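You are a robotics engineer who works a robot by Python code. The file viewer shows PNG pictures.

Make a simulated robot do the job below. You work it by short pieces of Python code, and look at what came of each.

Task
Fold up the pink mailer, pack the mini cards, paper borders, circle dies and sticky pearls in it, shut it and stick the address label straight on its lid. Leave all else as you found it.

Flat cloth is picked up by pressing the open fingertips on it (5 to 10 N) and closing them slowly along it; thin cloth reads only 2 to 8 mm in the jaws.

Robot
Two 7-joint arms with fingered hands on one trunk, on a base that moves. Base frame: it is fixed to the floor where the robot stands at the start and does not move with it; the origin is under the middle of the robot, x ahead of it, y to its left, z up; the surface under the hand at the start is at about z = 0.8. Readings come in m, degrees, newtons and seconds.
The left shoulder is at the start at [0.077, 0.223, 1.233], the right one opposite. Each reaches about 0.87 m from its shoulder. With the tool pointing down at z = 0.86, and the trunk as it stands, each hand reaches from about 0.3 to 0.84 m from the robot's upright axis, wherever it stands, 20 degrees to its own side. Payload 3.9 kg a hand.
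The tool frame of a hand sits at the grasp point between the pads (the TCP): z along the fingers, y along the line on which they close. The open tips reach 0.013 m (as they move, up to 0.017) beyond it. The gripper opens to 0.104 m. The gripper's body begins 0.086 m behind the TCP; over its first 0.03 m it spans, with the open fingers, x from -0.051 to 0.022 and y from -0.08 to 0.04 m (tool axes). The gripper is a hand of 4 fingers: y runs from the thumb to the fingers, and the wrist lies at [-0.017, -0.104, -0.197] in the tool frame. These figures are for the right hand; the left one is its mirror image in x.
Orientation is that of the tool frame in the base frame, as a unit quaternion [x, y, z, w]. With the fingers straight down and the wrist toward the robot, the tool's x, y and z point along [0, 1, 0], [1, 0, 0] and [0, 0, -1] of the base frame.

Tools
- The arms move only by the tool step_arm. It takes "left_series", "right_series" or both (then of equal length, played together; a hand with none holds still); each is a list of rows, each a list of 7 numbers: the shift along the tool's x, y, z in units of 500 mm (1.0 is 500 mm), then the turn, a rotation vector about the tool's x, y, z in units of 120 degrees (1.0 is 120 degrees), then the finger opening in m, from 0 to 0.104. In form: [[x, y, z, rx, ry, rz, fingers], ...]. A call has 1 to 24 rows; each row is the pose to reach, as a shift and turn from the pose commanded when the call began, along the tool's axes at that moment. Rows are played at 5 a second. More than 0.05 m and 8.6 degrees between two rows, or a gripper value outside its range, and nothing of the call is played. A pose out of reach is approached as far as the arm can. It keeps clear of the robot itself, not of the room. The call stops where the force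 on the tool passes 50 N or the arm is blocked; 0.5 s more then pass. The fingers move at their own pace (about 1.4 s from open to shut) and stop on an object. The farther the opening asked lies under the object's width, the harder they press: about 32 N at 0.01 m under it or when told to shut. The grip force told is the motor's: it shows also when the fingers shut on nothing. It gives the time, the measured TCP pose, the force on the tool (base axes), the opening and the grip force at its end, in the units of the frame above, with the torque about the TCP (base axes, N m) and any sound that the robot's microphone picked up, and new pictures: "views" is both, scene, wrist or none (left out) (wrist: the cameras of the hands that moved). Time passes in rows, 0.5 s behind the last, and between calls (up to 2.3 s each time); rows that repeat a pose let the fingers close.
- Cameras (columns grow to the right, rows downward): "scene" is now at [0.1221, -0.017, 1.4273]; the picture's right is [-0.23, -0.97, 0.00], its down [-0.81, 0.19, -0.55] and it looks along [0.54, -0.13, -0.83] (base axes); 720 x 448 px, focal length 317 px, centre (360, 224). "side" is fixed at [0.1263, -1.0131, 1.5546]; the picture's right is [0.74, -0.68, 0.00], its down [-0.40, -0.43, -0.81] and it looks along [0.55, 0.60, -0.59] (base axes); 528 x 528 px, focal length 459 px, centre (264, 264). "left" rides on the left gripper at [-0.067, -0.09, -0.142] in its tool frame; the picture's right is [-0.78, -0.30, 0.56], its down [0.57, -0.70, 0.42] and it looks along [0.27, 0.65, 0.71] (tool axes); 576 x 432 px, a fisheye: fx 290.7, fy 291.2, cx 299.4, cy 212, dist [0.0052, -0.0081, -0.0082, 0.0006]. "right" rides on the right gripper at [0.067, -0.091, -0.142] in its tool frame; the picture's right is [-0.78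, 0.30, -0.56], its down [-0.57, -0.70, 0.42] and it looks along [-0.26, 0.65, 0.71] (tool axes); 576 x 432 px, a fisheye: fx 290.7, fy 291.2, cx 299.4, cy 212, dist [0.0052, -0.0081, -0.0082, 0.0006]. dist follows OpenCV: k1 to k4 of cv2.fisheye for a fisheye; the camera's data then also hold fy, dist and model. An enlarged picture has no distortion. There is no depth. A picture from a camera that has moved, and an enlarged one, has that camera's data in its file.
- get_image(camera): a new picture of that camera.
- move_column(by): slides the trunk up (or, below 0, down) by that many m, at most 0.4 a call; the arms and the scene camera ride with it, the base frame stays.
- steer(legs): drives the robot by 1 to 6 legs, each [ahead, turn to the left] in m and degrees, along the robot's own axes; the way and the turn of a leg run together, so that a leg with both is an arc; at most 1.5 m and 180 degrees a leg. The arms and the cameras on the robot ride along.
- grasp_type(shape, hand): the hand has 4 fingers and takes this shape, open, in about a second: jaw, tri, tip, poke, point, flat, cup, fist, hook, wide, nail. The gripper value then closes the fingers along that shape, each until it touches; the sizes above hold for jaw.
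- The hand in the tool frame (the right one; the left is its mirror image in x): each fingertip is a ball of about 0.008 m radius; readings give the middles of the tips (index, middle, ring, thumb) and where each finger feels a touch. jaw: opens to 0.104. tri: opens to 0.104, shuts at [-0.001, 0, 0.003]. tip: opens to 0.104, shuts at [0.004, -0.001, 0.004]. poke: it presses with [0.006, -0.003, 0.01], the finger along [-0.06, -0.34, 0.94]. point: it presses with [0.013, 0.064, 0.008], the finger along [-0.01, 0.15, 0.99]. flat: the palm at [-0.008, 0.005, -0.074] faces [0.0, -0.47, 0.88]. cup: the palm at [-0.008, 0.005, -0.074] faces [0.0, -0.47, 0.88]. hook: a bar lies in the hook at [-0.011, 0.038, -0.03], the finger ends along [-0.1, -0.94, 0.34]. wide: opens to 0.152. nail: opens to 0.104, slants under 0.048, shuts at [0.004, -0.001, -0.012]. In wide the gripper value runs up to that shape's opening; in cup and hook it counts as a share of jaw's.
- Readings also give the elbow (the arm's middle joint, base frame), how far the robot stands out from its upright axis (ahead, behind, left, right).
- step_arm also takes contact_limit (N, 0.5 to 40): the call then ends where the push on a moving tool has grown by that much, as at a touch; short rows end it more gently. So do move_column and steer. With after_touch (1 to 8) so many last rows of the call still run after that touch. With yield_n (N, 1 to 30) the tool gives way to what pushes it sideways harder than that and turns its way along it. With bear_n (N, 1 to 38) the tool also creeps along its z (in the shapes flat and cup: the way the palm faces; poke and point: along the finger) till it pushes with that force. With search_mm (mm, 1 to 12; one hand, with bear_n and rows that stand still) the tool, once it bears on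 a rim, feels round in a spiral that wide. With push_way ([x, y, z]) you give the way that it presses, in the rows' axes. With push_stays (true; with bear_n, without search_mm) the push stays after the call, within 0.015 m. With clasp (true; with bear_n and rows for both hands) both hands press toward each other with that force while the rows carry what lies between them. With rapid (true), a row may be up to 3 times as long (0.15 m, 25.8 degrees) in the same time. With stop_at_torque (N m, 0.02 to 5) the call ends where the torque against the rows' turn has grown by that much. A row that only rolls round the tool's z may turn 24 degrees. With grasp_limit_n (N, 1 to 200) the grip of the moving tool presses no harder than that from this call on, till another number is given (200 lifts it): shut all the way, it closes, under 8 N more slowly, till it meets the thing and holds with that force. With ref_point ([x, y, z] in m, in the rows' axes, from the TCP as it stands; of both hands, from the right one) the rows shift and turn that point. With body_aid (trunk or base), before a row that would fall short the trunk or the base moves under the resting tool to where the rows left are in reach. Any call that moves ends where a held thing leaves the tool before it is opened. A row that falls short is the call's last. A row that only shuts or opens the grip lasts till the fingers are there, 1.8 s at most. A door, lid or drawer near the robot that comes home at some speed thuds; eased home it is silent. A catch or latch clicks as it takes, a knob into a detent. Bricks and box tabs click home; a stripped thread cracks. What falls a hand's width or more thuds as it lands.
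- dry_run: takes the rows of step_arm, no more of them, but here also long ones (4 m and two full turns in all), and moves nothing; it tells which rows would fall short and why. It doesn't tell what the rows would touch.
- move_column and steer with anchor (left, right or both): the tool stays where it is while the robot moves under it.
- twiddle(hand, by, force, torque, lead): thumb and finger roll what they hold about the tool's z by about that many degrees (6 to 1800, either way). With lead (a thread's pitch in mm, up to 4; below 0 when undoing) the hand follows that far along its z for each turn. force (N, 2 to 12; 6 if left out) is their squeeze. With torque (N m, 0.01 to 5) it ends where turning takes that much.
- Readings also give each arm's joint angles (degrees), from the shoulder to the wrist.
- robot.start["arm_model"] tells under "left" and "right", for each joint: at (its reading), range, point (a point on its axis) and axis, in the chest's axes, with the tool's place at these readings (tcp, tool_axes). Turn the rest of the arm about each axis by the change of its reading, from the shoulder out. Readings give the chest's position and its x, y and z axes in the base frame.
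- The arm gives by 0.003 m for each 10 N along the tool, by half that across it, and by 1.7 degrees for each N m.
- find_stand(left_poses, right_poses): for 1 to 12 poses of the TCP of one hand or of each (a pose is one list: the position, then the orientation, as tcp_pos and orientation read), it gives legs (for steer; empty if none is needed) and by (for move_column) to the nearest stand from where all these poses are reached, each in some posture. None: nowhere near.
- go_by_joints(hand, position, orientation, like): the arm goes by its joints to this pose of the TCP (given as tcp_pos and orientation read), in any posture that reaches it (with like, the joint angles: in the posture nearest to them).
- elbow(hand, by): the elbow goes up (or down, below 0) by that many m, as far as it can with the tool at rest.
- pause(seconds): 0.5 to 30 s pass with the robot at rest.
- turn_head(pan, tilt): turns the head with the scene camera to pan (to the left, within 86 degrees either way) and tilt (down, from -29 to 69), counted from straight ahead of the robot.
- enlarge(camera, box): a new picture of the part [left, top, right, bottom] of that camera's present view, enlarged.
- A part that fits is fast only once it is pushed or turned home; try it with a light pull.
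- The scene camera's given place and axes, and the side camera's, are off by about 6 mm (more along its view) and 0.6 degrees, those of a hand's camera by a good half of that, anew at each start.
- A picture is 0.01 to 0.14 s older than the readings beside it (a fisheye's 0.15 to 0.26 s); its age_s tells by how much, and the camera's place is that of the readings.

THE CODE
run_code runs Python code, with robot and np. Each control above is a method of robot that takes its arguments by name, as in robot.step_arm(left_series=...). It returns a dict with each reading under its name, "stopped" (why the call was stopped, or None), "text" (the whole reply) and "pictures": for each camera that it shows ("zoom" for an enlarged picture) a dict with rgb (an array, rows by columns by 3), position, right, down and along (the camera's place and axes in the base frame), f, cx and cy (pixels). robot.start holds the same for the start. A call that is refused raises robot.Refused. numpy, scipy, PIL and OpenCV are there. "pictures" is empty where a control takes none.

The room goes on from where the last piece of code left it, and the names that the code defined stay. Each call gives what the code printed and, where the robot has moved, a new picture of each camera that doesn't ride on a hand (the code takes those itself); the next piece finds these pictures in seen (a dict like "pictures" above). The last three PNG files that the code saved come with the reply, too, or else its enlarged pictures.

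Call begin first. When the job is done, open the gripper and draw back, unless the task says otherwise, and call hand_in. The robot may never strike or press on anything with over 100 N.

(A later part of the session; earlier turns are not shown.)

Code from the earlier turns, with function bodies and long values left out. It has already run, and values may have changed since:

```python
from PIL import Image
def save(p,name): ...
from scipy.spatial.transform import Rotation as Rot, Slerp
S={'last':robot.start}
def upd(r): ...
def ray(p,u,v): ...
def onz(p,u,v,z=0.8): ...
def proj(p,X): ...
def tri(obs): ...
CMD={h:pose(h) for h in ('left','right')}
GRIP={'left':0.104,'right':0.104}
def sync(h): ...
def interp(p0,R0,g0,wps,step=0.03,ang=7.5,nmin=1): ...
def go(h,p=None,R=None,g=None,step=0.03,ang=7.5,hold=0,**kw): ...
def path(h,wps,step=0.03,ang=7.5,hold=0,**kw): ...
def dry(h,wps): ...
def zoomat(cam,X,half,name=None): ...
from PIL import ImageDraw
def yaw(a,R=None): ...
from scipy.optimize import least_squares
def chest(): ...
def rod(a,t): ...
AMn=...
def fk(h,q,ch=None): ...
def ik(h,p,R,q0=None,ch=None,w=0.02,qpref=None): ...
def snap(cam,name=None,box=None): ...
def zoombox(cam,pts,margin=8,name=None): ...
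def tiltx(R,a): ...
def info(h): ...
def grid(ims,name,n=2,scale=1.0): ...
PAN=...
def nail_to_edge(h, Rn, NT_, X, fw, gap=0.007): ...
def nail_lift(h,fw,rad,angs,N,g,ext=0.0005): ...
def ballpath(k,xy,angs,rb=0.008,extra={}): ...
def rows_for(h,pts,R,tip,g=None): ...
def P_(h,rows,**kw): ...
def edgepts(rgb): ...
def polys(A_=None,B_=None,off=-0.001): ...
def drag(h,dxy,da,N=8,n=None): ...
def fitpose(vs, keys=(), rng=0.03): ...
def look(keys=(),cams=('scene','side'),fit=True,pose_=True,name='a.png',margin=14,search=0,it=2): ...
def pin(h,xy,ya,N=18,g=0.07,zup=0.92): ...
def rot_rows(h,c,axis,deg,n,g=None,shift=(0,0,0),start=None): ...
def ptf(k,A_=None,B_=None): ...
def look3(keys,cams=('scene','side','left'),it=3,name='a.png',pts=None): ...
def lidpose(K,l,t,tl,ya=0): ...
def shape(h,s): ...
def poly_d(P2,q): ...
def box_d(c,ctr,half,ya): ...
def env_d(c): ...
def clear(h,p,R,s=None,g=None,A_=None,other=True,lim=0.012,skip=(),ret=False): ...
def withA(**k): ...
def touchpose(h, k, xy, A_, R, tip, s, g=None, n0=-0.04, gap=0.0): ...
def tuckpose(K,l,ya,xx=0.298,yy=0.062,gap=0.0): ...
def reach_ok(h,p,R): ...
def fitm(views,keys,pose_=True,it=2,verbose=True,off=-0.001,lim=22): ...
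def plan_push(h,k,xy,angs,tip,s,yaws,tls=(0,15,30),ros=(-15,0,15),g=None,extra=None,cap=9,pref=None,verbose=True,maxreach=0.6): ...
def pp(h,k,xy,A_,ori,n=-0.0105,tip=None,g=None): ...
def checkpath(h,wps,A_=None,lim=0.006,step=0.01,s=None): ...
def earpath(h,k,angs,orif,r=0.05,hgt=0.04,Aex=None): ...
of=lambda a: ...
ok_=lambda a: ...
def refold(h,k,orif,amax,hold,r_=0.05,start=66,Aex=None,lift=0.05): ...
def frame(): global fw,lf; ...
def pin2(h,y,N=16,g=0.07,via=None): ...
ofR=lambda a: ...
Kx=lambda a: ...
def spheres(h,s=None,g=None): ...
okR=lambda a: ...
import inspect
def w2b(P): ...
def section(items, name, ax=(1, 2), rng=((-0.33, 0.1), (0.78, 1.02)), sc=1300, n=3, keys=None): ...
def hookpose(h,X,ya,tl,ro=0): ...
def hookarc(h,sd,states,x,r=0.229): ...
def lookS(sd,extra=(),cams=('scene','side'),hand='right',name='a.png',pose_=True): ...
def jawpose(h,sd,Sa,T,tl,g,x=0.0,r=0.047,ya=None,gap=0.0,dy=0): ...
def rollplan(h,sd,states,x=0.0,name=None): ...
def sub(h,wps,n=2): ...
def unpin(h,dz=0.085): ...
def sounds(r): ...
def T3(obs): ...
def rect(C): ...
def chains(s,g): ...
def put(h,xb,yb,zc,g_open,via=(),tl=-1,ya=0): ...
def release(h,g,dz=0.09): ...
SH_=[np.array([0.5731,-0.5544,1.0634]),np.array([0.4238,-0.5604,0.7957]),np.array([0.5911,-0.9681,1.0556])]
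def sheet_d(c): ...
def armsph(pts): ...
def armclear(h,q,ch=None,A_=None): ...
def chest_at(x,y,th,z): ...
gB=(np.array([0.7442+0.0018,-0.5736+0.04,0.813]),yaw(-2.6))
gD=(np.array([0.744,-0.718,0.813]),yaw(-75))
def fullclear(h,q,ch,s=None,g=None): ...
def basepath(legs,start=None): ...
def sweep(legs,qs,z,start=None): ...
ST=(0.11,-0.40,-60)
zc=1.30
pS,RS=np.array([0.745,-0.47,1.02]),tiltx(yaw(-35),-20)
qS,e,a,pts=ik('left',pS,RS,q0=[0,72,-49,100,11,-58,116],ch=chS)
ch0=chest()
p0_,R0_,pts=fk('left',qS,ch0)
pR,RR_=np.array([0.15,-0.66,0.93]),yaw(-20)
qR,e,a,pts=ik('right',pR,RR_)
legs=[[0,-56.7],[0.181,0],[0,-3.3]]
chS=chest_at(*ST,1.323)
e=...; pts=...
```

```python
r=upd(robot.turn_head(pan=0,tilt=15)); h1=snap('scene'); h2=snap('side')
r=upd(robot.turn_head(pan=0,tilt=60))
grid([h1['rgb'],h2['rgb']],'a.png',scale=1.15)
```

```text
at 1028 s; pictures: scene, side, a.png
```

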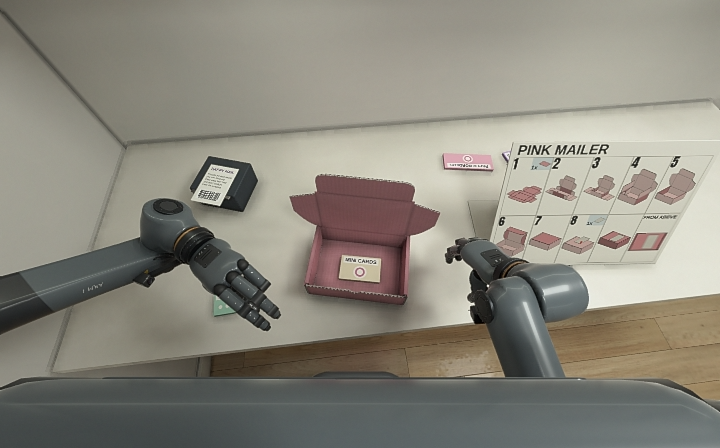

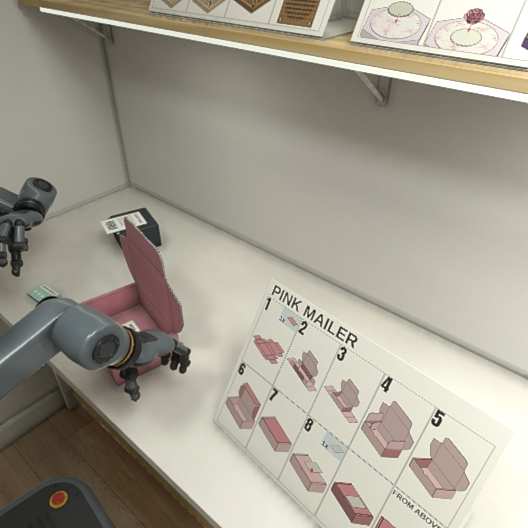

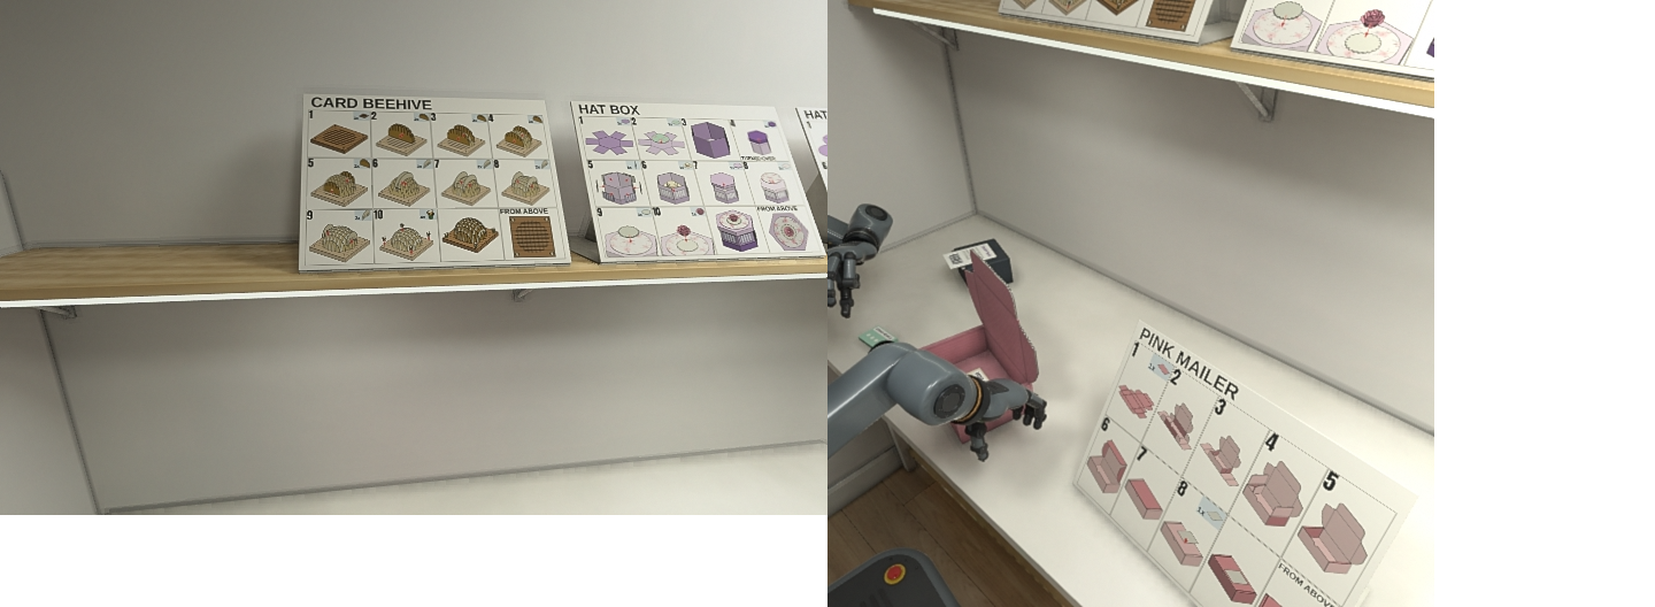

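```python
k=1.15
def line2(pa,A1,A2,pb,B1,B2,ys):
    o1,d1=ray(pa,*A1); _,d2=ray(pa,*A2); n1=np.cross(d1,d2)
    o2,e1=ray(pb,*B1); _,e2=ray(pb,*B2); n2=np.cross(e1,e2)
    return [np.linalg.solve([n1,n2,[0,1,0]],[n1@o1,n2@o2,y]).round(3) for y in ys]
print('LED lower',line2(h1,(0/k,307/k),(826/k,280/k),h2,((875-828)/k,14/k),((1433-828)/k,117/k),(0,-0.25,-0.5)))
print('wood lower',line2(h1,(0/k,300/k),(826/k,274/k),h2,((875-828)/k,9/k),((1433-828)/k,107/k),(0,-0.25,-0.5)))
print(tri([(h1,301/k,270/k),(h2,(1000-828)/k,13/k)]),tri([(h1,570/k,264/k),(h2,(1200-828)/k,41/k)]))
```

```text
LED lower [array([0.648, 0.   , 1.388]), array([ 0.662, -0.25 ,  1.392]), array([ 0.676, -0.5  ,  1.397])]
wood lower [array([0.649, 0.   , 1.398]), array([ 0.666, -0.25 ,  1.401]), array([ 0.683, -0.5  ,  1.404])]
(array([ 0.6677, -0.0955,  1.4254]), [0.0007764316396246032, 0.0007764316396246984]) (array([ 0.7178, -0.5089,  1.4246]), [0.0018910757744167257, 0.0018910757744168222])
at 1028 s; pictures: none, as the robot has not moved
```

```python
_src=inspect.getsource(armclear).replace("np.maximum(1.35-c[:,2],0),np.maximum(0.59-0.11*c[:,1]-c[:,0],0)","np.maximum(1.383-c[:,2],0),np.maximum(0.638-0.08*c[:,1]-c[:,0],0)")
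exec(_src)
ST=(0.10,-0.40,-52); chS=chest_at(*ST,1.27)
pS,RS=np.array([0.75,-0.49,1.0]),tiltx(yaw(-45),-10)
for nm,(p,R) in (('B',gB),('D',gD),('S',(pS,RS))):
    for q0 in ([20,65,-55,100,11,-40,60],[-30,80,-10,100,11,-40,60],[60,110,-110,100,11,-40,60]):
        q,e,a,pts=ik('left',p,R,q0=q0,ch=chS)
        print(nm,q.round(),'%.3f'%e,pts[3].round(2),pts[5].round(2),{k:v[0] for k,v in fullclear('left',q,chS).items() if v[0]<130})
# the same pose relative to the present stand
def rel_to_now(p,R,chS):
    c0,C0=chest(); c1,C1=chS; M=C0@C1.T
    return c0+M@(p-c1),Rot.from_matrix(M)*R
pN,RN=rel_to_now(pS,RS,chS); print(pN)
pR,RR_=np.array([0.17,-0.68,0.92]),yaw(-20)
path('right',[(np.array([0.28,-0.56,0.92]),yaw(0),0.07),(pR,RR_,0.07)],step=0.03,quiet=True); info('right'); print(S['last']['right_elbow'])
```

```text
B [  6.  65. -42. 103.  14. -66. 100.] 0.000 [ 0.55 -0.2   1.13] [ 0.64 -0.51  1.01] {'sheet': 22, 'lid': 21, 'table': -1, 'wall': 121}
B [ -1.  52. -28. 101.   7. -69.  88.] 0.000 [ 0.51 -0.2   1.08] [ 0.64 -0.51  1.01] {'sheet': 22, 'lid': -43, 'table': -1, 'wall': 121}
B [ 21.  75. -63. 104.  19. -62. 113.] 0.000 [ 0.58 -0.22  1.19] [ 0.64 -0.51  1.01] {'sheet': 22, 'lid': 76, 'table': -1, 'wall': 121}
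D [ 32.  53. -50.  77.  61. -35.   4.] 0.000 [ 0.58 -0.32  1.13] [ 0.73 -0.61  1.01] {'sheet': 49, 'lid': 38, 'table': -1}
D [ 30.  50. -45.  77.  59. -38.   1.] 0.000 [ 0.57 -0.32  1.11] [ 0.73 -0.61  1.01] {'sheet': 47, 'lid': 27, 'table': -1}
D [ 43.  59. -69.  78.  66. -26.  12.] 0.000 [ 0.6  -0.33  1.17] [ 0.73 -0.61  1.01] {'sheet': 54, 'lid': 75, 'table': -1}
S [-26.  54.  16. 127.  39. -55.  26.] 0.000 [ 0.45 -0.11  1.12] [ 0.66 -0.38  1.18] {'sheet': 106, 'lid': 6}
S [-41.  79.  17. 126.  37. -37.  49.] 0.000 [ 0.49 -0.08  1.24] [ 0.66 -0.38  1.18] {'sheet': 106, 'shelf': 126, 'lid': 99}
S [ 41. 120. -87. 122. -12. -12. 120.] 0.000 [ 0.52 -0.15  1.39] [ 0.67 -0.38  1.18] {'sheet': 106, 'shelf': 42}
[0.4826 0.2061 1.0528]
right tcp [ 0.1716 -0.6818  0.9211] F [-0.3, 0.5, 0.2] mean None open 0.0705 touch None
   tips w [[0.2147, -0.6858, 0.9165], [0.2094, -0.7058, 0.9169], [0.2006, -0.7273, 0.9205], [0.1307, -0.6677, 0.9181]] q [-4.5, 122.4, -93.0, 129.8, -68.7, -45.7, 173.0]
[0.0821, -0.7328, 1.4508]
at 1033 s; pictures: scene, side
```

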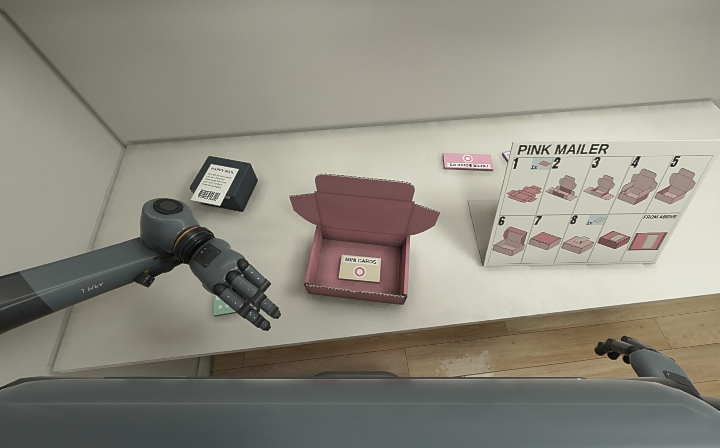

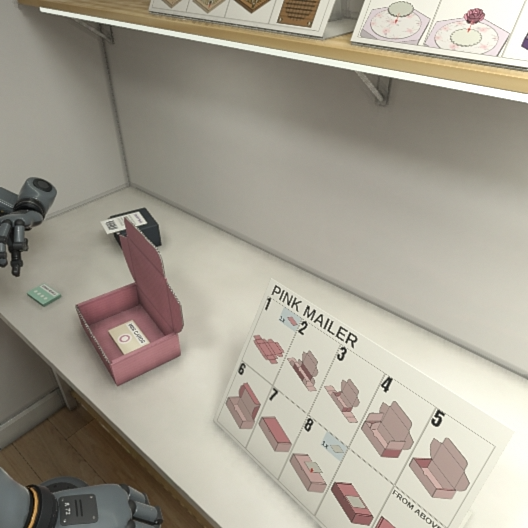

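```python
wl=[(np.array([0.34,-0.02,0.99]),tiltx(yaw(-85),-30),0.075),(np.array([0.41,0.10,1.0]),tiltx(yaw(-35),-15),0.075),(pN,RN,0.075)]
print(checkpath('left',wl,lim=0.04),dry('left',wl))
path('left',wl,step=0.03,hold=1,quiet=True); info('left'); print(S['last']['left_elbow'],S['last']['chest position'])
qs={h:np.array(S['last'][h+'_joint angles']) for h in('left','right')}
dx,dy=ST[0]-0.0105,ST[1]+0.2485; th=np.degrees(np.arctan2(dy,dx)); legs=[[0,th],[float(np.hypot(dx,dy)),0],[0,ST[2]-th]]; print(legs)
for z in (1.323,1.28): print(z); sweep(legs,qs,z)
sweep([[0,52]],qs,1.28,start=ST)
```

```text
{} every row is in reach
left fingertips at the last pose, as now bent (base frame): [[0.525, 0.201, 1.055], [0.523, 0.223, 1.055], [0.463, 0.235, 1.103], [0.443, 0.202, 1.041]]
left tcp [0.4829 0.2067 1.0511] F [-0.2, 0.0, -0.3] mean None open 0.0741 touch None
   tips w [[0.5285, 0.2003, 1.0548], [0.5255, 0.2227, 1.0547], [0.4621, 0.2344, 1.1032], [0.4381, 0.2017, 1.0411]] q [-27.8, 145.9, -13.1, 123.2, 163.7, 19.0, -20.1]
[0.1808, 0.1473, 1.5278] [0.01, -0.2495, 1.323]
[[0, np.float64(-59.427144280549676)], [0.17596164354767777, 0], [0, np.float64(7.427144280549676)]]
1.323
left {'sheet': (107, 't1', -59), 'shelf': (2, 'fore0.6', -52), 'lid': (102, 'cam', -38)}
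right {}
1.28
left {'sheet': (70, 'cam', -59), 'shelf': (20, 'fore0.4', -59), 'lid': (63, 'cam', -38)}
right {}
left {'sheet': (110, 'cam', -52), 'shelf': (20, 'fore0.4', -52), 'lid': (87, 'cam', -16), 'wall': (100, 'm2', -36)}
right {'table': (72, 'itip', 0)}
at 1038 s; pictures: scene, side
```

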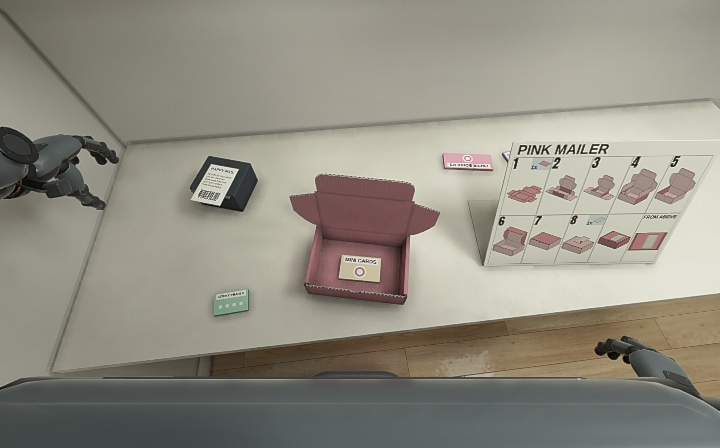

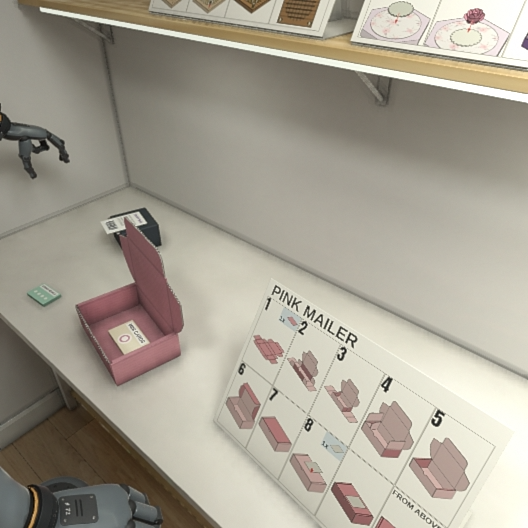

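```python
q0=np.array(S['last']['left_joint angles'])
q1,e,a,pts=ik('left',pN,RN,q0=[-41,79,17,126,37,-37,49],qpref=np.array([-35,80,10,126,37,-37,49])); print(q1.round(),e,pts[3].round(3))
for t in np.linspace(0,1,7):
    q=q0+(q1-q0)*t; p_,R_,pts=fk('left',q,chest()); print(p_.round(3),pts[3].round(2),{k:v[0] for k,v in fullclear('left',q,chest()).items() if v[0]<150})
```

```text
[-40.  77.  16. 126.  38. -38.  48.] 4.86168589045244e-07 [0.002 0.252 1.285]
[0.482 0.207 1.052] [0.18 0.15 1.53] {'lwall': 131}
[0.477 0.146 1.026] [0.16 0.19 1.49] {'lwall': 124}
[0.469 0.107 1.015] [0.14 0.22 1.46] {'lwall': 89, 'disp': 140}
[0.467 0.094 1.014] [0.11 0.25 1.41] {'lwall': 63, 'disp': 137}
[0.472 0.107 1.018] [0.07 0.26 1.37] {'lwall': 46, 'disp': 141}
[0.481 0.145 1.03 ] [0.04 0.26 1.33] {'lwall': 41}
[0.483 0.206 1.053] [0.   0.25 1.29] {'lwall': 46}
at 1038 s; pictures: none, as the robot has not moved
```

```python
r=upd(robot.go_by_joints(hand='left',position=[float(x) for x in pN],orientation=[float(x) for x in RN.as_quat()],like=[float(x) for x in q1])); sync('left'); info('left'); print(r['stopped'],r['left_elbow'],sounds(r))
qs={h:np.array(S['last'][h+'_joint angles']) for h in('left','right')}
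for z in (1.323,1.28): print(z); sweep(legs,qs,z)
sweep([[0,52]],qs,1.28,start=ST)
```

```text
left tcp [0.4821 0.2061 1.053 ] F [0.7, -0.2, 0.3] mean None open 0.0741 touch None
   tips w [[0.5277, 0.1999, 1.0568], [0.5246, 0.2223, 1.0567], [0.4611, 0.2338, 1.105], [0.4374, 0.2008, 1.043]] q [-40.1, 76.4, 17.3, 126.7, 38.8, -38.7, 46.3]
None [0.0031, 0.2513, 1.2782] {}
1.323
left {'sheet': (107, 't2', -59), 'shelf': (76, 'fore0.6', -59), 'lid': (108, 'cam', -38), 'lwall': (46, 'upper1.0', 0)}
right {}
1.28
left {'sheet': (75, 'cam', -59), 'shelf': (115, 'fore0.4', -59), 'lid': (68, 'cam', -38), 'lwall': (46, 'upper1.0', 0)}
right {}
left {'sheet': (114, 'cam', -52), 'shelf': (119, 'fore0.7', -52), 'lid': (91, 'cam', -16), 'wall': (101, 'm2', -36)}
right {'table': (76, 'itip', 0)}
at 1041 s; pictures: scene, side
```

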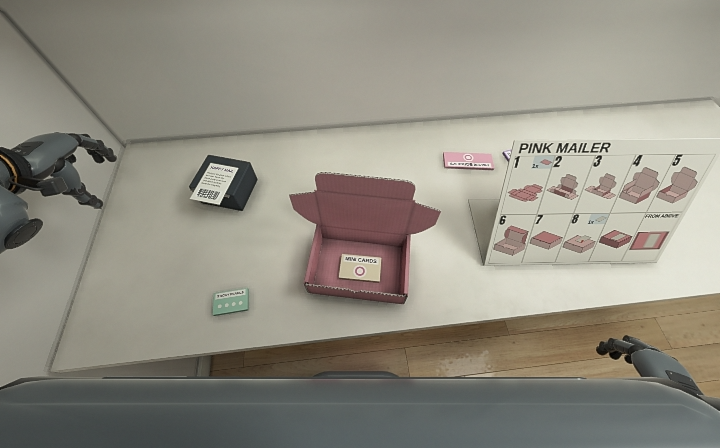

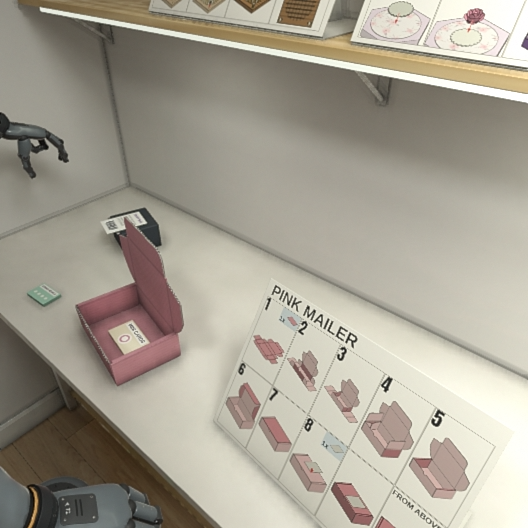

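```python
def steer(legs):
    r=upd(robot.steer(legs=[[float(a),float(b)] for a,b in legs])); sync('left'); sync('right'); print(r['stopped'],r['robot x, y, heading'],r['chest position'],sounds(r)); return r
r=steer(legs[:1])
x,y,h_=r['robot x, y, heading']
if not r['stopped']:
    r=steer([[0.176,0]])
    x,y,h_=r['robot x, y, heading']
    if not r['stopped']: r=steer([[0,ST[2]-h_]])
info('left'); print(fullclear('left',S['last']['left_joint angles'],chest()))
r=upd(robot.turn_head(pan=25,tilt=45))
save(snap('left'),'a.png')
```

```text
None [0.0082, -0.2438, -59.9] [0.0115, -0.2505, 1.3183] {}
None [0.098, -0.4034, -60.4] [0.0985, -0.4019, 1.3179] {}
None [0.0976, -0.3983, -51.9] [0.0984, -0.4011, 1.3189] {}
left tcp [ 0.7489 -0.4882  1.0535] F [0.2, -0.1, 0.5] mean None open 0.0741 touch None
   tips w [[0.7722, -0.5279, 1.0573], [0.7878, -0.5116, 1.0573], [0.7575, -0.4547, 1.1056], [0.7172, -0.4563, 1.0433]] q [-39.9, 76.5, 17.1, 126.6, 38.7, -38.8, 46.3]
{'sheet': (141, 'cam'), 'shelf': (83, 'fore0.8'), 'lid': (138, 'fore0.3'), 'lwall': (435, 'upper1.0'), 'table': (362, 'fore1.0'), 'wall': (129, 'm2')}
at 1049 s; pictures: scene, side, a.png
```

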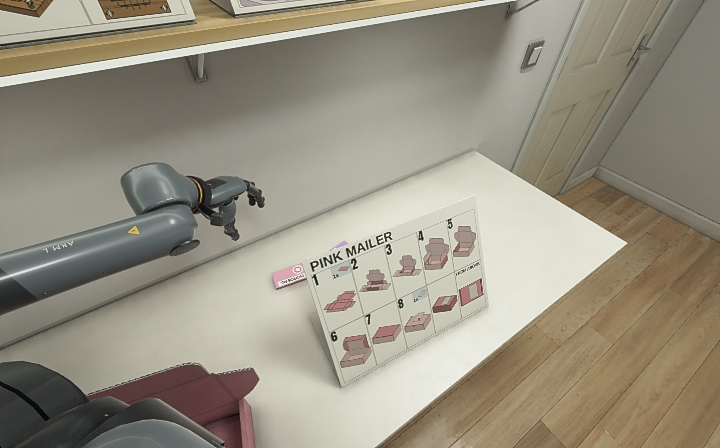

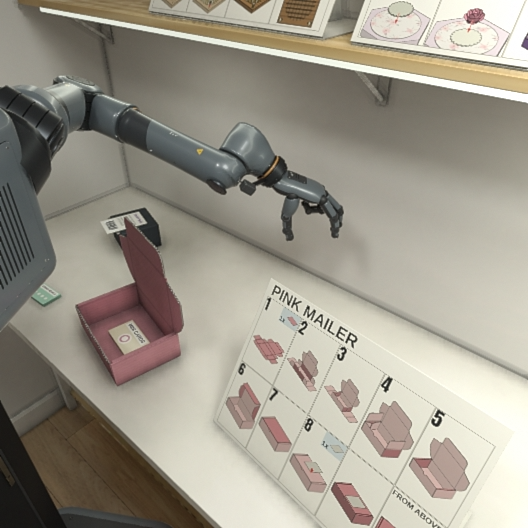

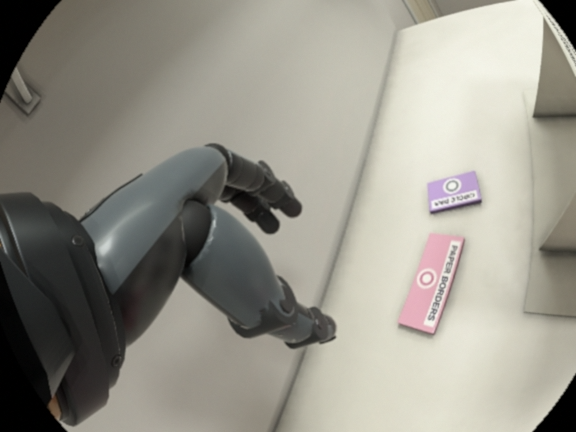

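```python
pb_=[[x,y,0.81] for x in(0.71,0.78) for y in(-0.65,-0.495)]; pd_=[[x,y,0.81] for x in(0.69,0.80) for y in(-0.77,-0.66)]
b1=zoombox('left',pb_,4); d1=zoombox('left',pd_,4)
r=upd(robot.move_column(by=-0.04)); sync('left'); sync('right'); print(r['chest position'])
def safe(h,wps,seg=0.03,lim=15,step=0.015,**kw):
    p0,R0=CMD[h]; rows=interp(p0,R0,GRIP[h],wps,step,3.5); n=max(1,int(round(seg/step)))
    for i in range(0,len(rows),n):
        r=P_(h,rows[i:i+n],quiet=True,**kw)
        D=fullclear(h,r[h+'_joint angles'],chest()); D.pop('table',None); D.pop('box',None)
        m=min(D.items(),key=lambda kv:kv[1][0])
        print(np.round(r[h+'_tcp_pos'],3),np.round(r[h+'_joint angles']),np.round(r[h+'_elbow'],2),{k:v for k,v in D.items() if v[0]<70})
        if r['stopped'] or m[1][0]<lim: print('HALT',r['stopped'],m); return False
    return True
ok=safe('left',[(np.array([0.755,-0.51,0.93]),tiltx(yaw(-20),-5),0.075)],lim=25)
b2=zoombox('left',pb_,4); d2=zoombox('left',pd_,4)
grid([v['rgb'] for v in(b1,d1,b2,d2)],'a.png')
```

```text
[0.0982, -0.4011, 1.2794]
[ 0.751 -0.494  0.992] [-33.  74.   9. 125.  31. -44.  54.] [ 0.49 -0.09  1.22] {}
[ 0.752 -0.499  0.971] [-27.  73.   2. 124.  25. -49.  62.] [ 0.5 -0.1  1.2] {'sheet': (65, 'cam'), 'lid': (66, 'fore0.2')}
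[ 0.755 -0.505  0.951] [-21.  70.  -5. 121.  21. -56.  68.] [ 0.5  -0.12  1.18] {'sheet': (47, 'cam'), 'lid': (47, 'fore0.2')}
[ 0.754 -0.51   0.93 ] [-15.  66. -11. 118.  17. -61.  72.] [ 0.51 -0.13  1.16] {'sheet': (40, 'cam'), 'lid': (28, 'fore0.1')}
at 1053 s; pictures: scene, side, a.png
```

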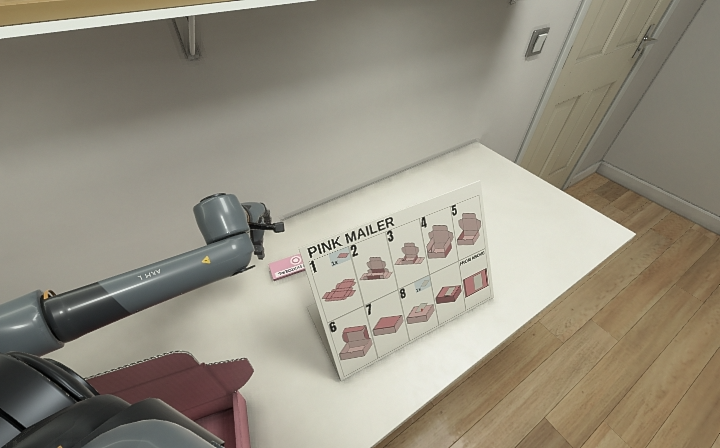

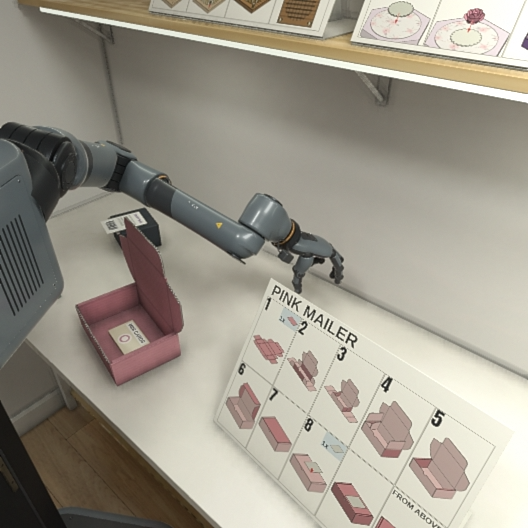

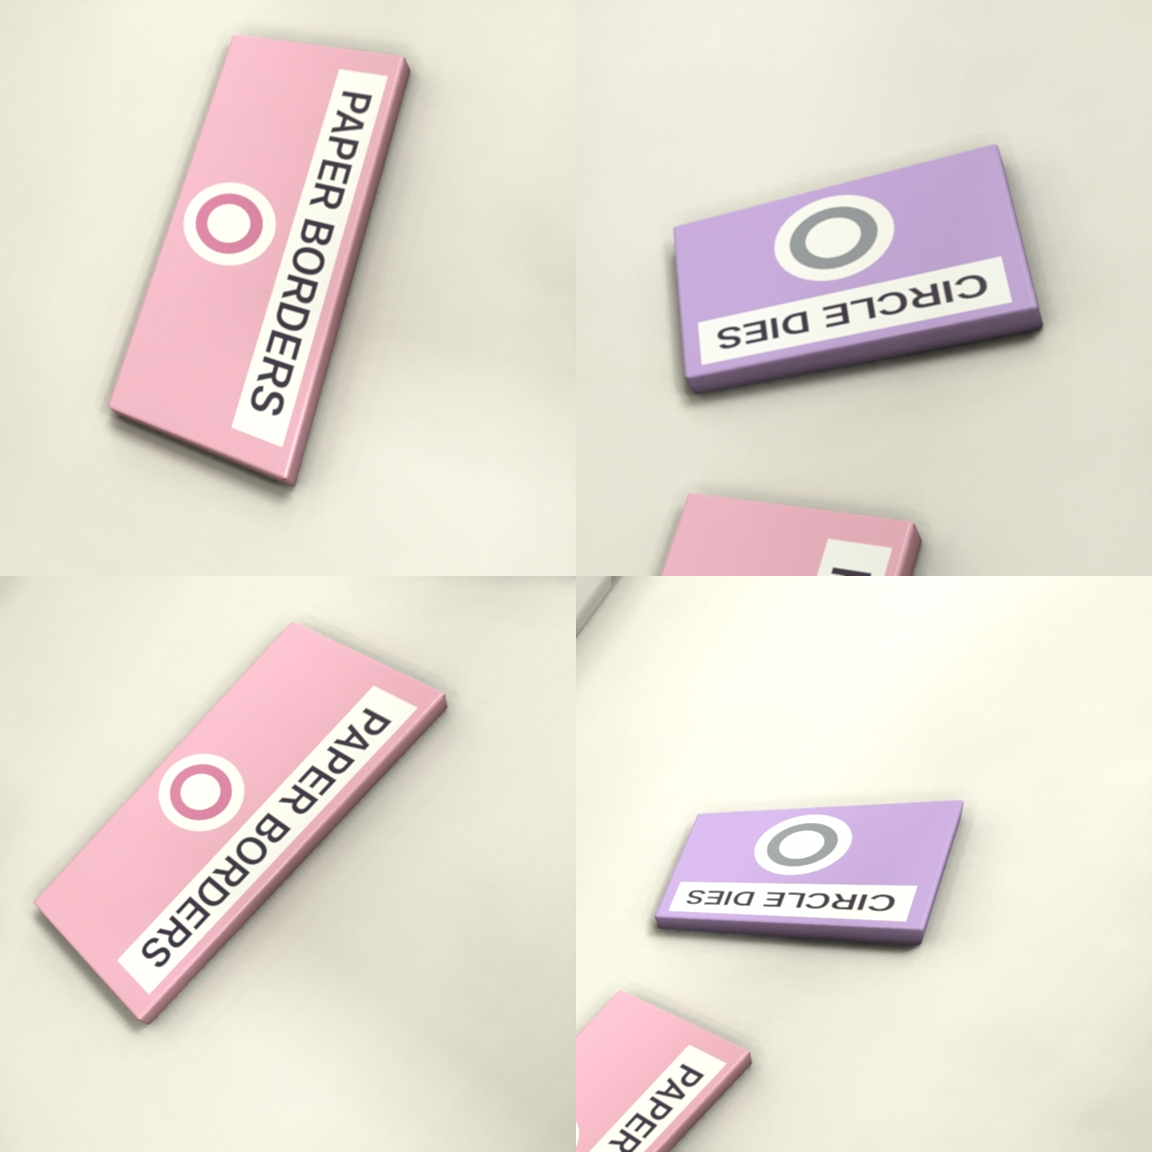

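```python
C=[]
for o in [[(b1,109,407),(b2,34,326)],[(b1,233,35),(b2,293,45)],[(b1,405,56),(b2,445,118)],[(b1,289,482),(b2,142,444)]]:
    X,e=tri(o); C.append(X); print(X.round(4),np.round(e,4))
BORD=rect(C)
print([onz(b2,u,v,0.809).round(4) for u,v in[(34,326),(293,45),(445,118),(142,444)]])
C=[]
for o in [[(d1,109,377),(d2,80,341)],[(d1,97,227),(d2,121,237)],[(d1,421,144),(d2,388,224)],[(d1,461,307),(d2,347,354)]]:
    X,e=tri(o); C.append(X); print(X.round(4),np.round(e,4))
print([onz(d2,u,v,0.808).round(4) for u,v in[(80,341),(121,237),(388,224),(347,354)]])
def fkax(h,q,ch=None):
    m=AMn[h]; c,C=ch or chest(); R=np.eye(3); ax=[]
    for i in range(7):
        ax.append(C@R@m['ax'][i]); R=R@rod(m['ax'][i],np.radians(q[i]-m['at'][i]))
    return np.array(ax)
q=np.array(S['last']['left_joint angles']); _,_,pts=fk('left',q,chest()); ax=fkax('left',q)
ims=[]
for cam in('side','scene'):
    v=zoomat(cam,pts[5],70); im=Image.fromarray(v['rgb']); d=ImageDraw.Draw(im)
    for X,col in [(pts[5],'red'),(pts[5]+ax[5]*0.05,'blue'),(pts[5]+ax[5]*0.1,'blue'),(pts[5]-ax[5]*0.05,'lime'),(pts[5]-ax[5]*0.1,'lime'),(pts[6],'yellow'),(pts[5]*0.6+pts[3]*0.4,'orange')]:
        u,w=proj(v,X); d.ellipse([u-4,w-4,u+4,w+4],fill=col)
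    ims.append(np.array(im))
grid(ims,'a.png'); print(ax[5])
```

```text
[ 0.7753 -0.5042  0.8147] [0.001 0.001]
[ 0.7708 -0.6429  0.8125] [0.0007 0.0007]
[ 0.7143 -0.6375  0.8194] [0.0005 0.0005]
[ 0.7222 -0.5021  0.8107] [0.0008 0.0008]
centre [ 0.7457 -0.5717  0.8143] len 0.1372 wid 0.0549 yaw -2.6 -4.0
[array([ 0.7774, -0.5031,  0.809 ]), array([ 0.7722, -0.6438,  0.809 ]), array([ 0.7174, -0.6414,  0.809 ]), array([ 0.722 , -0.5017,  0.809 ])]
[ 0.7801 -0.6797  0.8132] [0.001 0.001]
[ 0.7936 -0.7291  0.82  ] [0.0008 0.0008]
[ 0.7147 -0.7536  0.8193] [0.0006 0.0006]
[ 0.6975 -0.6979  0.8229] [0.0004 0.0004]
[array([ 0.7824, -0.6815,  0.808 ]), array([ 0.8012, -0.7373,  0.808 ]), array([ 0.7188, -0.7627,  0.808 ]), array([ 0.7014, -0.7073,  0.808 ])]
[-0.7677 -0.0468 -0.6392]
at 1053 s; pictures: a.png
```

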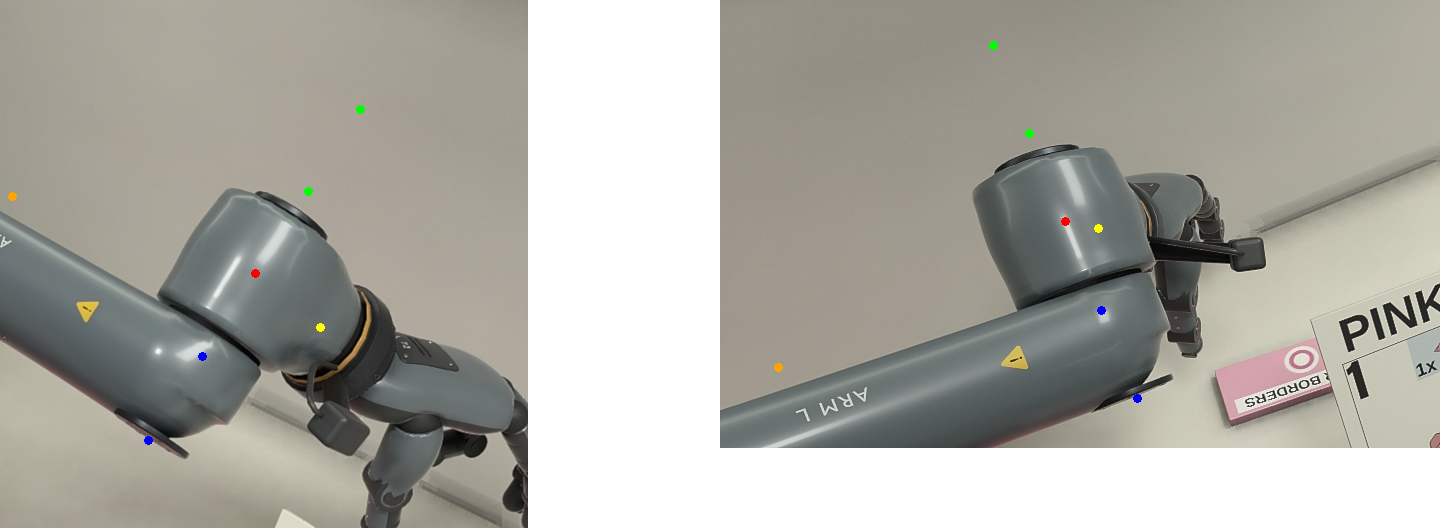

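```python
def armsph(pts,ax5=None):
    c=[];r=[];n=[]
    for t in np.linspace(0,1,8): c.append(pts[1]+(pts[3]-pts[1])*t); r.append(0.065); n.append('upper%.1f'%t)
    for t in np.linspace(0,1,12): c.append(pts[3]+(pts[5]-pts[3])*t+ax5*np.interp(t,[0,0.3,0.6,1],[0,0.015,0.045,0.06])); r.append(np.interp(t,[0,0.3,0.6,1],[0.065,0.058,0.046,0.044])); n.append('fore%.1f'%t)
    c+= [pts[5]+ax5*0.08,pts[5],pts[5]-ax5*0.015]; r+=[0.034,0.052,0.048]; n+=['plate','barrel','barrel']
    return np.array(c),np.array(r),n
exec(_src.replace("armsph(pts)","armsph(pts,fkax(h,np.array(q,float),ch or chest())[5]*SG[h])"))
SG={'left':1,'right':1}
_sp1=spheres
def spheres(h,s=None,g=None):
    c,r,n=_sp1(h,s,g); r=r.copy(); r[-1]=0.052; return c,r,n
BORD=(np.array([0.747,-0.573,0.809]),-2.2,0.140,0.055); DIES=(np.array([0.751,-0.722,0.808]),-72.3,0.085,0.058)
gB=(BORD[0]+np.array([0.0017,0.045,0.004]),tiltx(yaw(BORD[1]),-1)); gD=(DIES[0]+[0,0,0.005],tiltx(yaw(DIES[1]),-1))
def swivels(h,p,R,q0,ch=None,zs=(1.12,1.16,1.2,1.24,1.28,1.32)):
    ch=ch or chest(); m=AMn[h]; lo,hi=m['rng'].T; q=np.array(q0,float); out={}
    for z in zs:
        def f(q):
            pp_,RR,pts=fk(h,q,ch); return np.r_[(pp_-p)*30,Rot.from_matrix(R.as_matrix().T@RR).as_rotvec()*5,(pts[3][2]-z)*3]
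        q=least_squares(f,np.clip(q,lo+.5,hi-.5),bounds=(lo,hi),x_scale=30,max_nfev=80).x; pp_,RR,pts=fk(h,q,ch); out[z]=q
        print(q.round(),'%.3f'%np.linalg.norm(pp_-p),pts[3].round(2),{k:v for k,v in fullclear(h,q,ch,'tri',0.075).items() if v[0]<90 and k!='table'})
    return out
print(fullclear('left',S['last']['left_joint angles'],chest()))
print('B'); oB=swivels('left',*gB,[6,65,-42,103,14,-66,100])
print('D'); oD=swivels('left',*gD,[32,53,-50,77,61,-35,4])
```

```text
{'sheet': (40, 'cam'), 'shelf': (205, 'upper1.0'), 'lid': (24, 'fore0.2'), 'lwall': (494, 'upper1.0'), 'table': (116, 'ttip'), 'wall': (112, 'm1')}
B
[  3.  61. -37. 101.  10. -66.  97.] 0.000 [ 0.53 -0.2   1.12] {'sheet': (39, 'wrist'), 'lid': (3, 'fore0.1')}
[ 11.  69. -51. 102.  14. -63. 107.] 0.000 [ 0.56 -0.2   1.16] {'sheet': (39, 'wrist'), 'lid': (45, 'fore0.2')}
[ 24.  76. -68. 104.  17. -60. 117.] 0.000 [ 0.58 -0.22  1.2 ] {'sheet': (39, 'wrist'), 'lid': (69, 'fore0.5')}
[ 43.  80. -92. 104.  20. -56. 127.] 0.000 [ 0.6  -0.25  1.24] {'sheet': (39, 'wrist'), 'shelf': (89, 'upper1.0'), 'lid': (87, 'fore0.5')}
[  65.   78. -121.  104.   21.  -51.  139.] 0.000 [ 0.61 -0.29  1.28] {'sheet': (39, 'wrist'), 'shelf': (49, 'upper1.0')}
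[  84.   70. -147.  104.   21.  -44.  154.] 0.000 [ 0.62 -0.35  1.32] {'sheet': (39, 'wrist'), 'shelf': (18, 'upper1.0')}
D
[ 31.  50. -47.  75.  58. -35.   5.] 0.000 [ 0.57 -0.33  1.12] {'sheet': (21, 'fore0.6'), 'lid': (33, 'upper0.9')}
[ 40.  56. -65.  76.  62. -26.  14.] 0.000 [ 0.59 -0.33  1.16] {'sheet': (28, 'fore0.6'), 'lid': (71, 'upper0.7')}
[ 52.  60. -86.  76.  64. -16.  26.] 0.000 [ 0.6  -0.35  1.2 ] {'sheet': (33, 'fore0.6')}
[  66.   59. -114.   72.   37.   -1.   67.] 0.000 [ 0.61 -0.38  1.24] {'sheet': (57, 'fore0.6')}
[  67.   59. -115.   73.   40.   -1.   65.] 0.000 [ 0.61 -0.38  1.24] {'sheet': (55, 'fore0.6')}
[  68.   58. -116.   73.   43.   -1.   63.] 0.001 [ 0.61 -0.38  1.24] {'sheet': (53, 'fore0.6'), 'shelf': (89, 'upper1.0')}
at 1053 s; pictures: none, as the robot has not moved
```

```python
def elb(h,by):
    r=upd(robot.elbow(hand=h,by=by)); sync(h); print('elbow',r[h+'_elbow'],np.round(r[h+'_joint angles']),r['stopped'],{k:v for k,v in fullclear(h,r[h+'_joint angles'],chest()).items() if v[0]<80}); return r
elb('left',0.12)
ok=safe('left',[(gB[0]+[0.004,0.003,0.06],gB[1],0.075),(gB[0]+[0,0,0.018],gB[1],0.075)],lim=22)
info('left')
save(zoombox('left',pb_,10),'a.png')
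```

```text
elbow [0.5558, -0.1568, 1.2782] [ -1.  93. -37. 119.  18. -49. 100.] None {'sheet': (39, 'cam'), 'shelf': (75, 'upper1.0')}
[ 0.754 -0.514  0.911] [  2.  86. -39. 117.  19. -56. 100.] [ 0.56 -0.16  1.24] {'sheet': (44, 'cam')}
[ 0.753 -0.52   0.892] [  5.  80. -41. 114.  20. -63. 101.] [ 0.56 -0.17  1.21] {'sheet': (45, 'wristH')}
[ 0.754 -0.524  0.873] [  8.  75. -43. 110.  20. -67. 102.] [ 0.56 -0.19  1.19] {'sheet': (33, 'fore1.0'), 'lid': (64, 'fore0.5')}
[ 0.749 -0.526  0.844] [  8.  71. -45. 106.  17. -66. 103.] [ 0.56 -0.2   1.17] {'sheet': (30, 'wrist'), 'lid': (50, 'fore0.4')}
[ 0.749 -0.526  0.83 ] [  8.  69. -46. 104.  15. -65. 103.] [ 0.55 -0.2   1.16] {'sheet': (33, 'wrist'), 'lid': (44, 'fore0.2')}
left tcp [ 0.7493 -0.5264  0.8304] F [0.1, 0.4, -0.1] mean None open 0.0741 touch None
   tips w [[0.7933, -0.5399, 0.8269], [0.7939, -0.5173, 0.827], [0.7417, -0.4965, 0.8848], [0.7033, -0.5243, 0.8278]] q [8.1, 69.0, -45.6, 104.2, 15.0, -65.3, 103.4]
at 1059 s; pictures: scene, side, a.png
```

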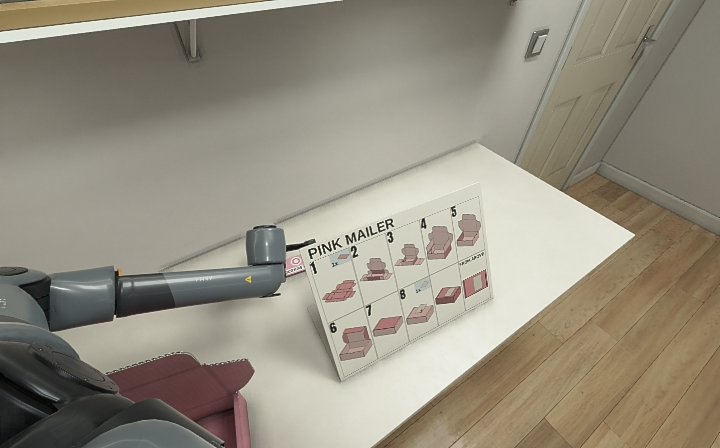

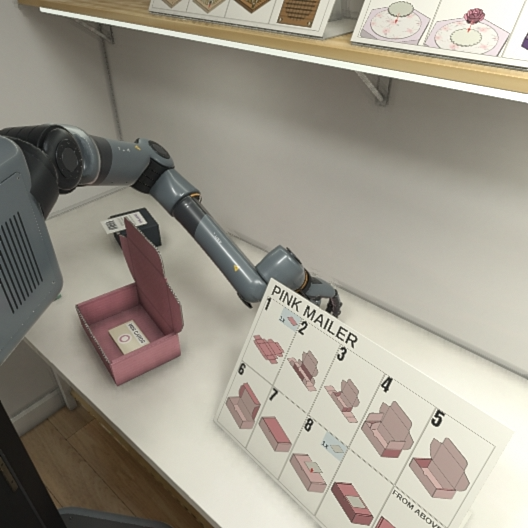

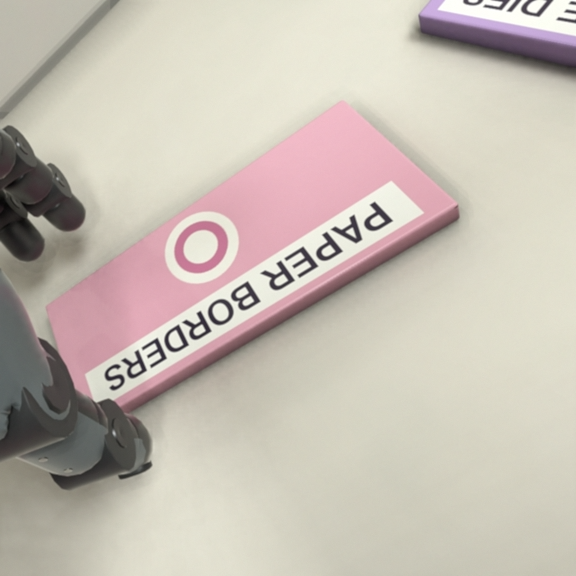

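```python
print([onz(zoombox('left',pb_,10),u,v,0.809).round(4) for u,v in[(46,307),(343,100),(458,205)]])
ok=safe('left',[(np.array([0.7485,-0.535,0.824]),gB[1],0.075)],lim=20)
def grab(h,z0=0.806,g=0.035,N=12):
    p,R=CMD[h]
    r=go(h,np.array([p[0],p[1],z0]),step=0.002,contact_limit=2.5,quiet=True); info(h)
    p,R=CMD[h]
    r=P_(h,[(p,R,g)]*6,grasp_limit_n=N,bear_n=2,quiet=True); info(h)
    p,R=CMD[h]
    r=go(h,p+[0,0,0.02],step=0.004,hold=2); info(h); print(sounds(r))
if ok: grab('left',N=14)
print(fullclear('left',S['last']['left_joint angles'],chest()))
save(zoombox('left',[[x,y,0.825] for x in(0.71,0.78) for y in(-0.65,-0.495)],10),'a.png')
```

```text
[array([ 0.7742, -0.5051,  0.809 ]), array([ 0.7679, -0.6443,  0.809 ]), array([ 0.7135, -0.6416,  0.809 ])]
[ 0.749 -0.534  0.823] [  9.  67. -46. 102.  14. -66. 103.] [ 0.55 -0.2   1.16] {'sheet': (31, 'wrist'), 'lid': (40, 'fore0.2')}
left tcp [ 0.7491 -0.5337  0.8126] F [-0.7, 0.1, 0.0] mean None open 0.0743 touch [None, [0.0076, 0.046, 0.0129], None, None]
   tips w [[0.7931, -0.5472, 0.8091], [0.7937, -0.5246, 0.8092], [0.7415, -0.5038, 0.867], [0.7031, -0.5316, 0.81]] q [9.9, 66.3, -48.0, 100.5, 13.5, -64.2, 104.1]
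left tcp [ 0.7493 -0.5346  0.813 ] F [-0.2, 0.1, 2.8] mean [-0.63, -0.07, 2.5] open 0.0483 touch [[-0.0097, 0.0257, 0.0047], [0.0113, 0.0257, 0.0038], None, [-0.0006, -0.0315, 0.0037]]
   tips w [[0.7809, -0.5458, 0.8091], [0.7813, -0.5244, 0.8093], [0.7443, -0.5044, 0.8749], [0.7152, -0.5319, 0.8094]] q [10.0, 66.2, -48.0, 100.4, 13.7, -64.2, 103.9]
t 1064.5 stopped: None
  left p [0.7487, -0.5352, 0.8325] q [0.722, 0.692, 0.007, 0.004] F [-0.1, 0.1, -0.6] open 0.0482 grip 14.4
left tcp [ 0.7487 -0.5352  0.8325] F [-0.1, 0.1, -0.6] mean [-0.38, 0.21, 0.01] open 0.0482 touch [[-0.0103, 0.026, 0.0044], [0.0114, 0.0258, 0.003], None, [0.0014, -0.0296, 0.0025]]
   tips w [[0.7803, -0.5465, 0.8287], [0.7807, -0.5251, 0.8289], [0.7444, -0.5057, 0.8969], [0.7146, -0.5324, 0.8288]] q [9.5, 68.4, -46.3, 103.8, 15.4, -66.1, 103.3]
{}
{'sheet': (28, 'wrist'), 'shelf': (180, 'upper1.0'), 'lid': (44, 'fore0.2'), 'lwall': (566, 'upper1.0'), 'table': (18, 'mtip'), 'wall': (126, 'm1')}
at 1065 s; pictures: scene, side, a.png
```

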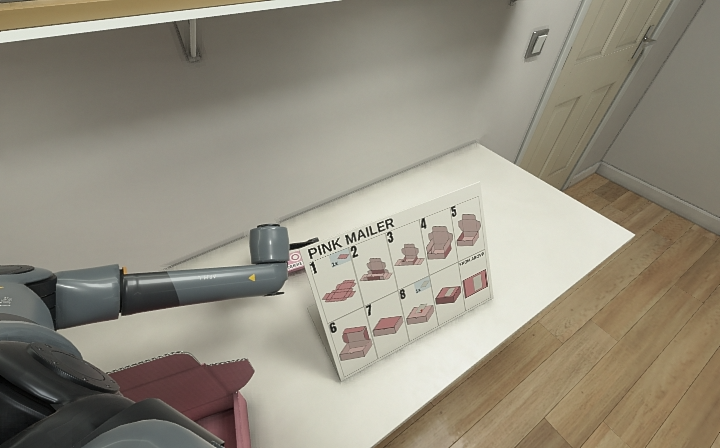

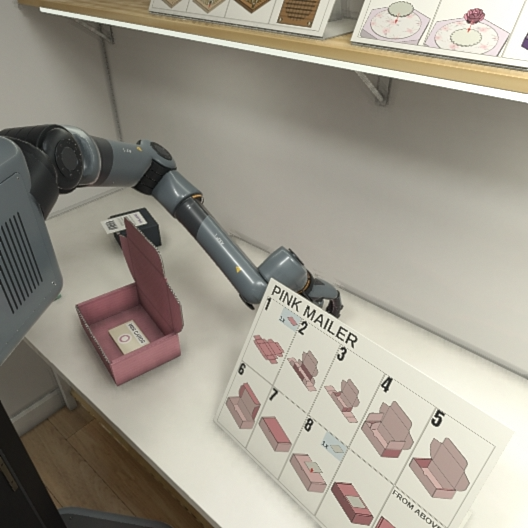

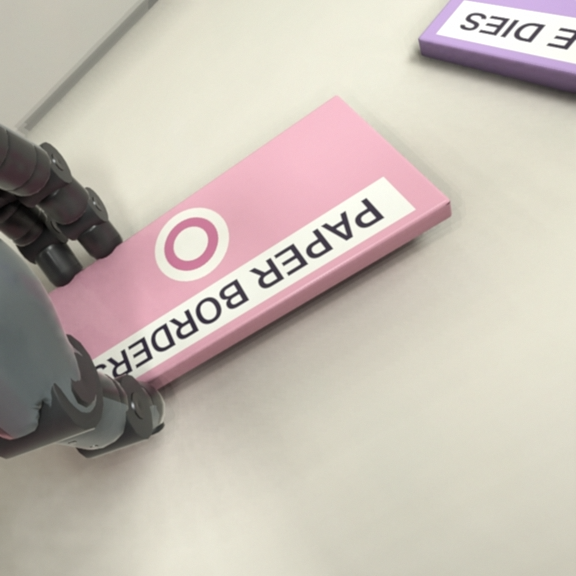

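```python
g=GRIP['left']
ok=safe('left',[(np.array([0.755,-0.505,0.85]),gB[1],g),(np.array([0.765,-0.48,0.92]),tiltx(yaw(-15),-4),g),(np.array([0.76,-0.47,0.985]),tiltx(yaw(-30),-8),g)],lim=20)
info('left')
qs={h:np.array(S['last'][h+'_joint angles']) for h in('left','right')}
sweep([[0,52]],qs,chest()[0][2])
save(snap('left'),'a.png')
```

```text
[ 0.752 -0.514  0.842] [  6.  73. -44. 107.  17. -64. 104.] [ 0.56 -0.19  1.18] {'sheet': (40, 'wrist'), 'lid': (51, 'fore0.4')}
[ 0.757 -0.5    0.863] [  3.  78. -41. 111.  17. -61. 103.] [ 0.55 -0.17  1.2 ] {'sheet': (54, 'wristH'), 'lid': (60, 'fore0.5')}
[ 0.759 -0.488  0.892] [ -1.  86. -39. 115.  18. -56. 103.] [ 0.56 -0.16  1.25] {'sheet': (60, 'cam')}
[ 0.765 -0.48   0.92 ] [ -6.  95. -36. 118.  19. -48. 104.] [ 0.55 -0.15  1.29] {'sheet': (59, 'cam')}
[ 0.761 -0.475  0.945] [-12. 105. -32. 121.  15. -40. 110.] [ 0.55 -0.15  1.34] {'sheet': (62, 'cam'), 'shelf': (46, 'upper1.0')}
[ 0.761 -0.472  0.972] [-15. 118. -34. 121.   3. -28. 126.] [ 0.54 -0.18  1.4 ] {'shelf': (40, 'fore0.1')}
[ 0.76  -0.47   0.983] [-10. 122. -40. 121.  -5. -24. 134.] [ 0.54 -0.18  1.42] {'shelf': (39, 'fore0.2')}
left tcp [ 0.76   -0.4698  0.9832] F [-0.6, 0.0, -1.4] mean None open 0.0478 touch [[-0.0105, 0.0252, 0.0043], [0.0112, 0.0259, 0.0043], None, [-0.0003, -0.0291, 0.0035]]
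   tips w [[0.7823, -0.4937, 0.9847], [0.7932, -0.4757, 0.9834], [0.763, -0.4375, 1.0463], [0.7311, -0.4522, 0.9753]] q [-9.9, 122.4, -40.5, 120.6, -5.4, -23.6, 133.7]
left {'sheet': (91, 'cam', -52), 'shelf': (40, 'fore0.2', -52), 'lid': (80, 'cam', -16), 'wall': (99, 'm1', -40), 'disp': (99, 'ttip', -4)}
right {'table': (74, 'itip', 0)}
at 1070 s; pictures: scene, side, a.png
```

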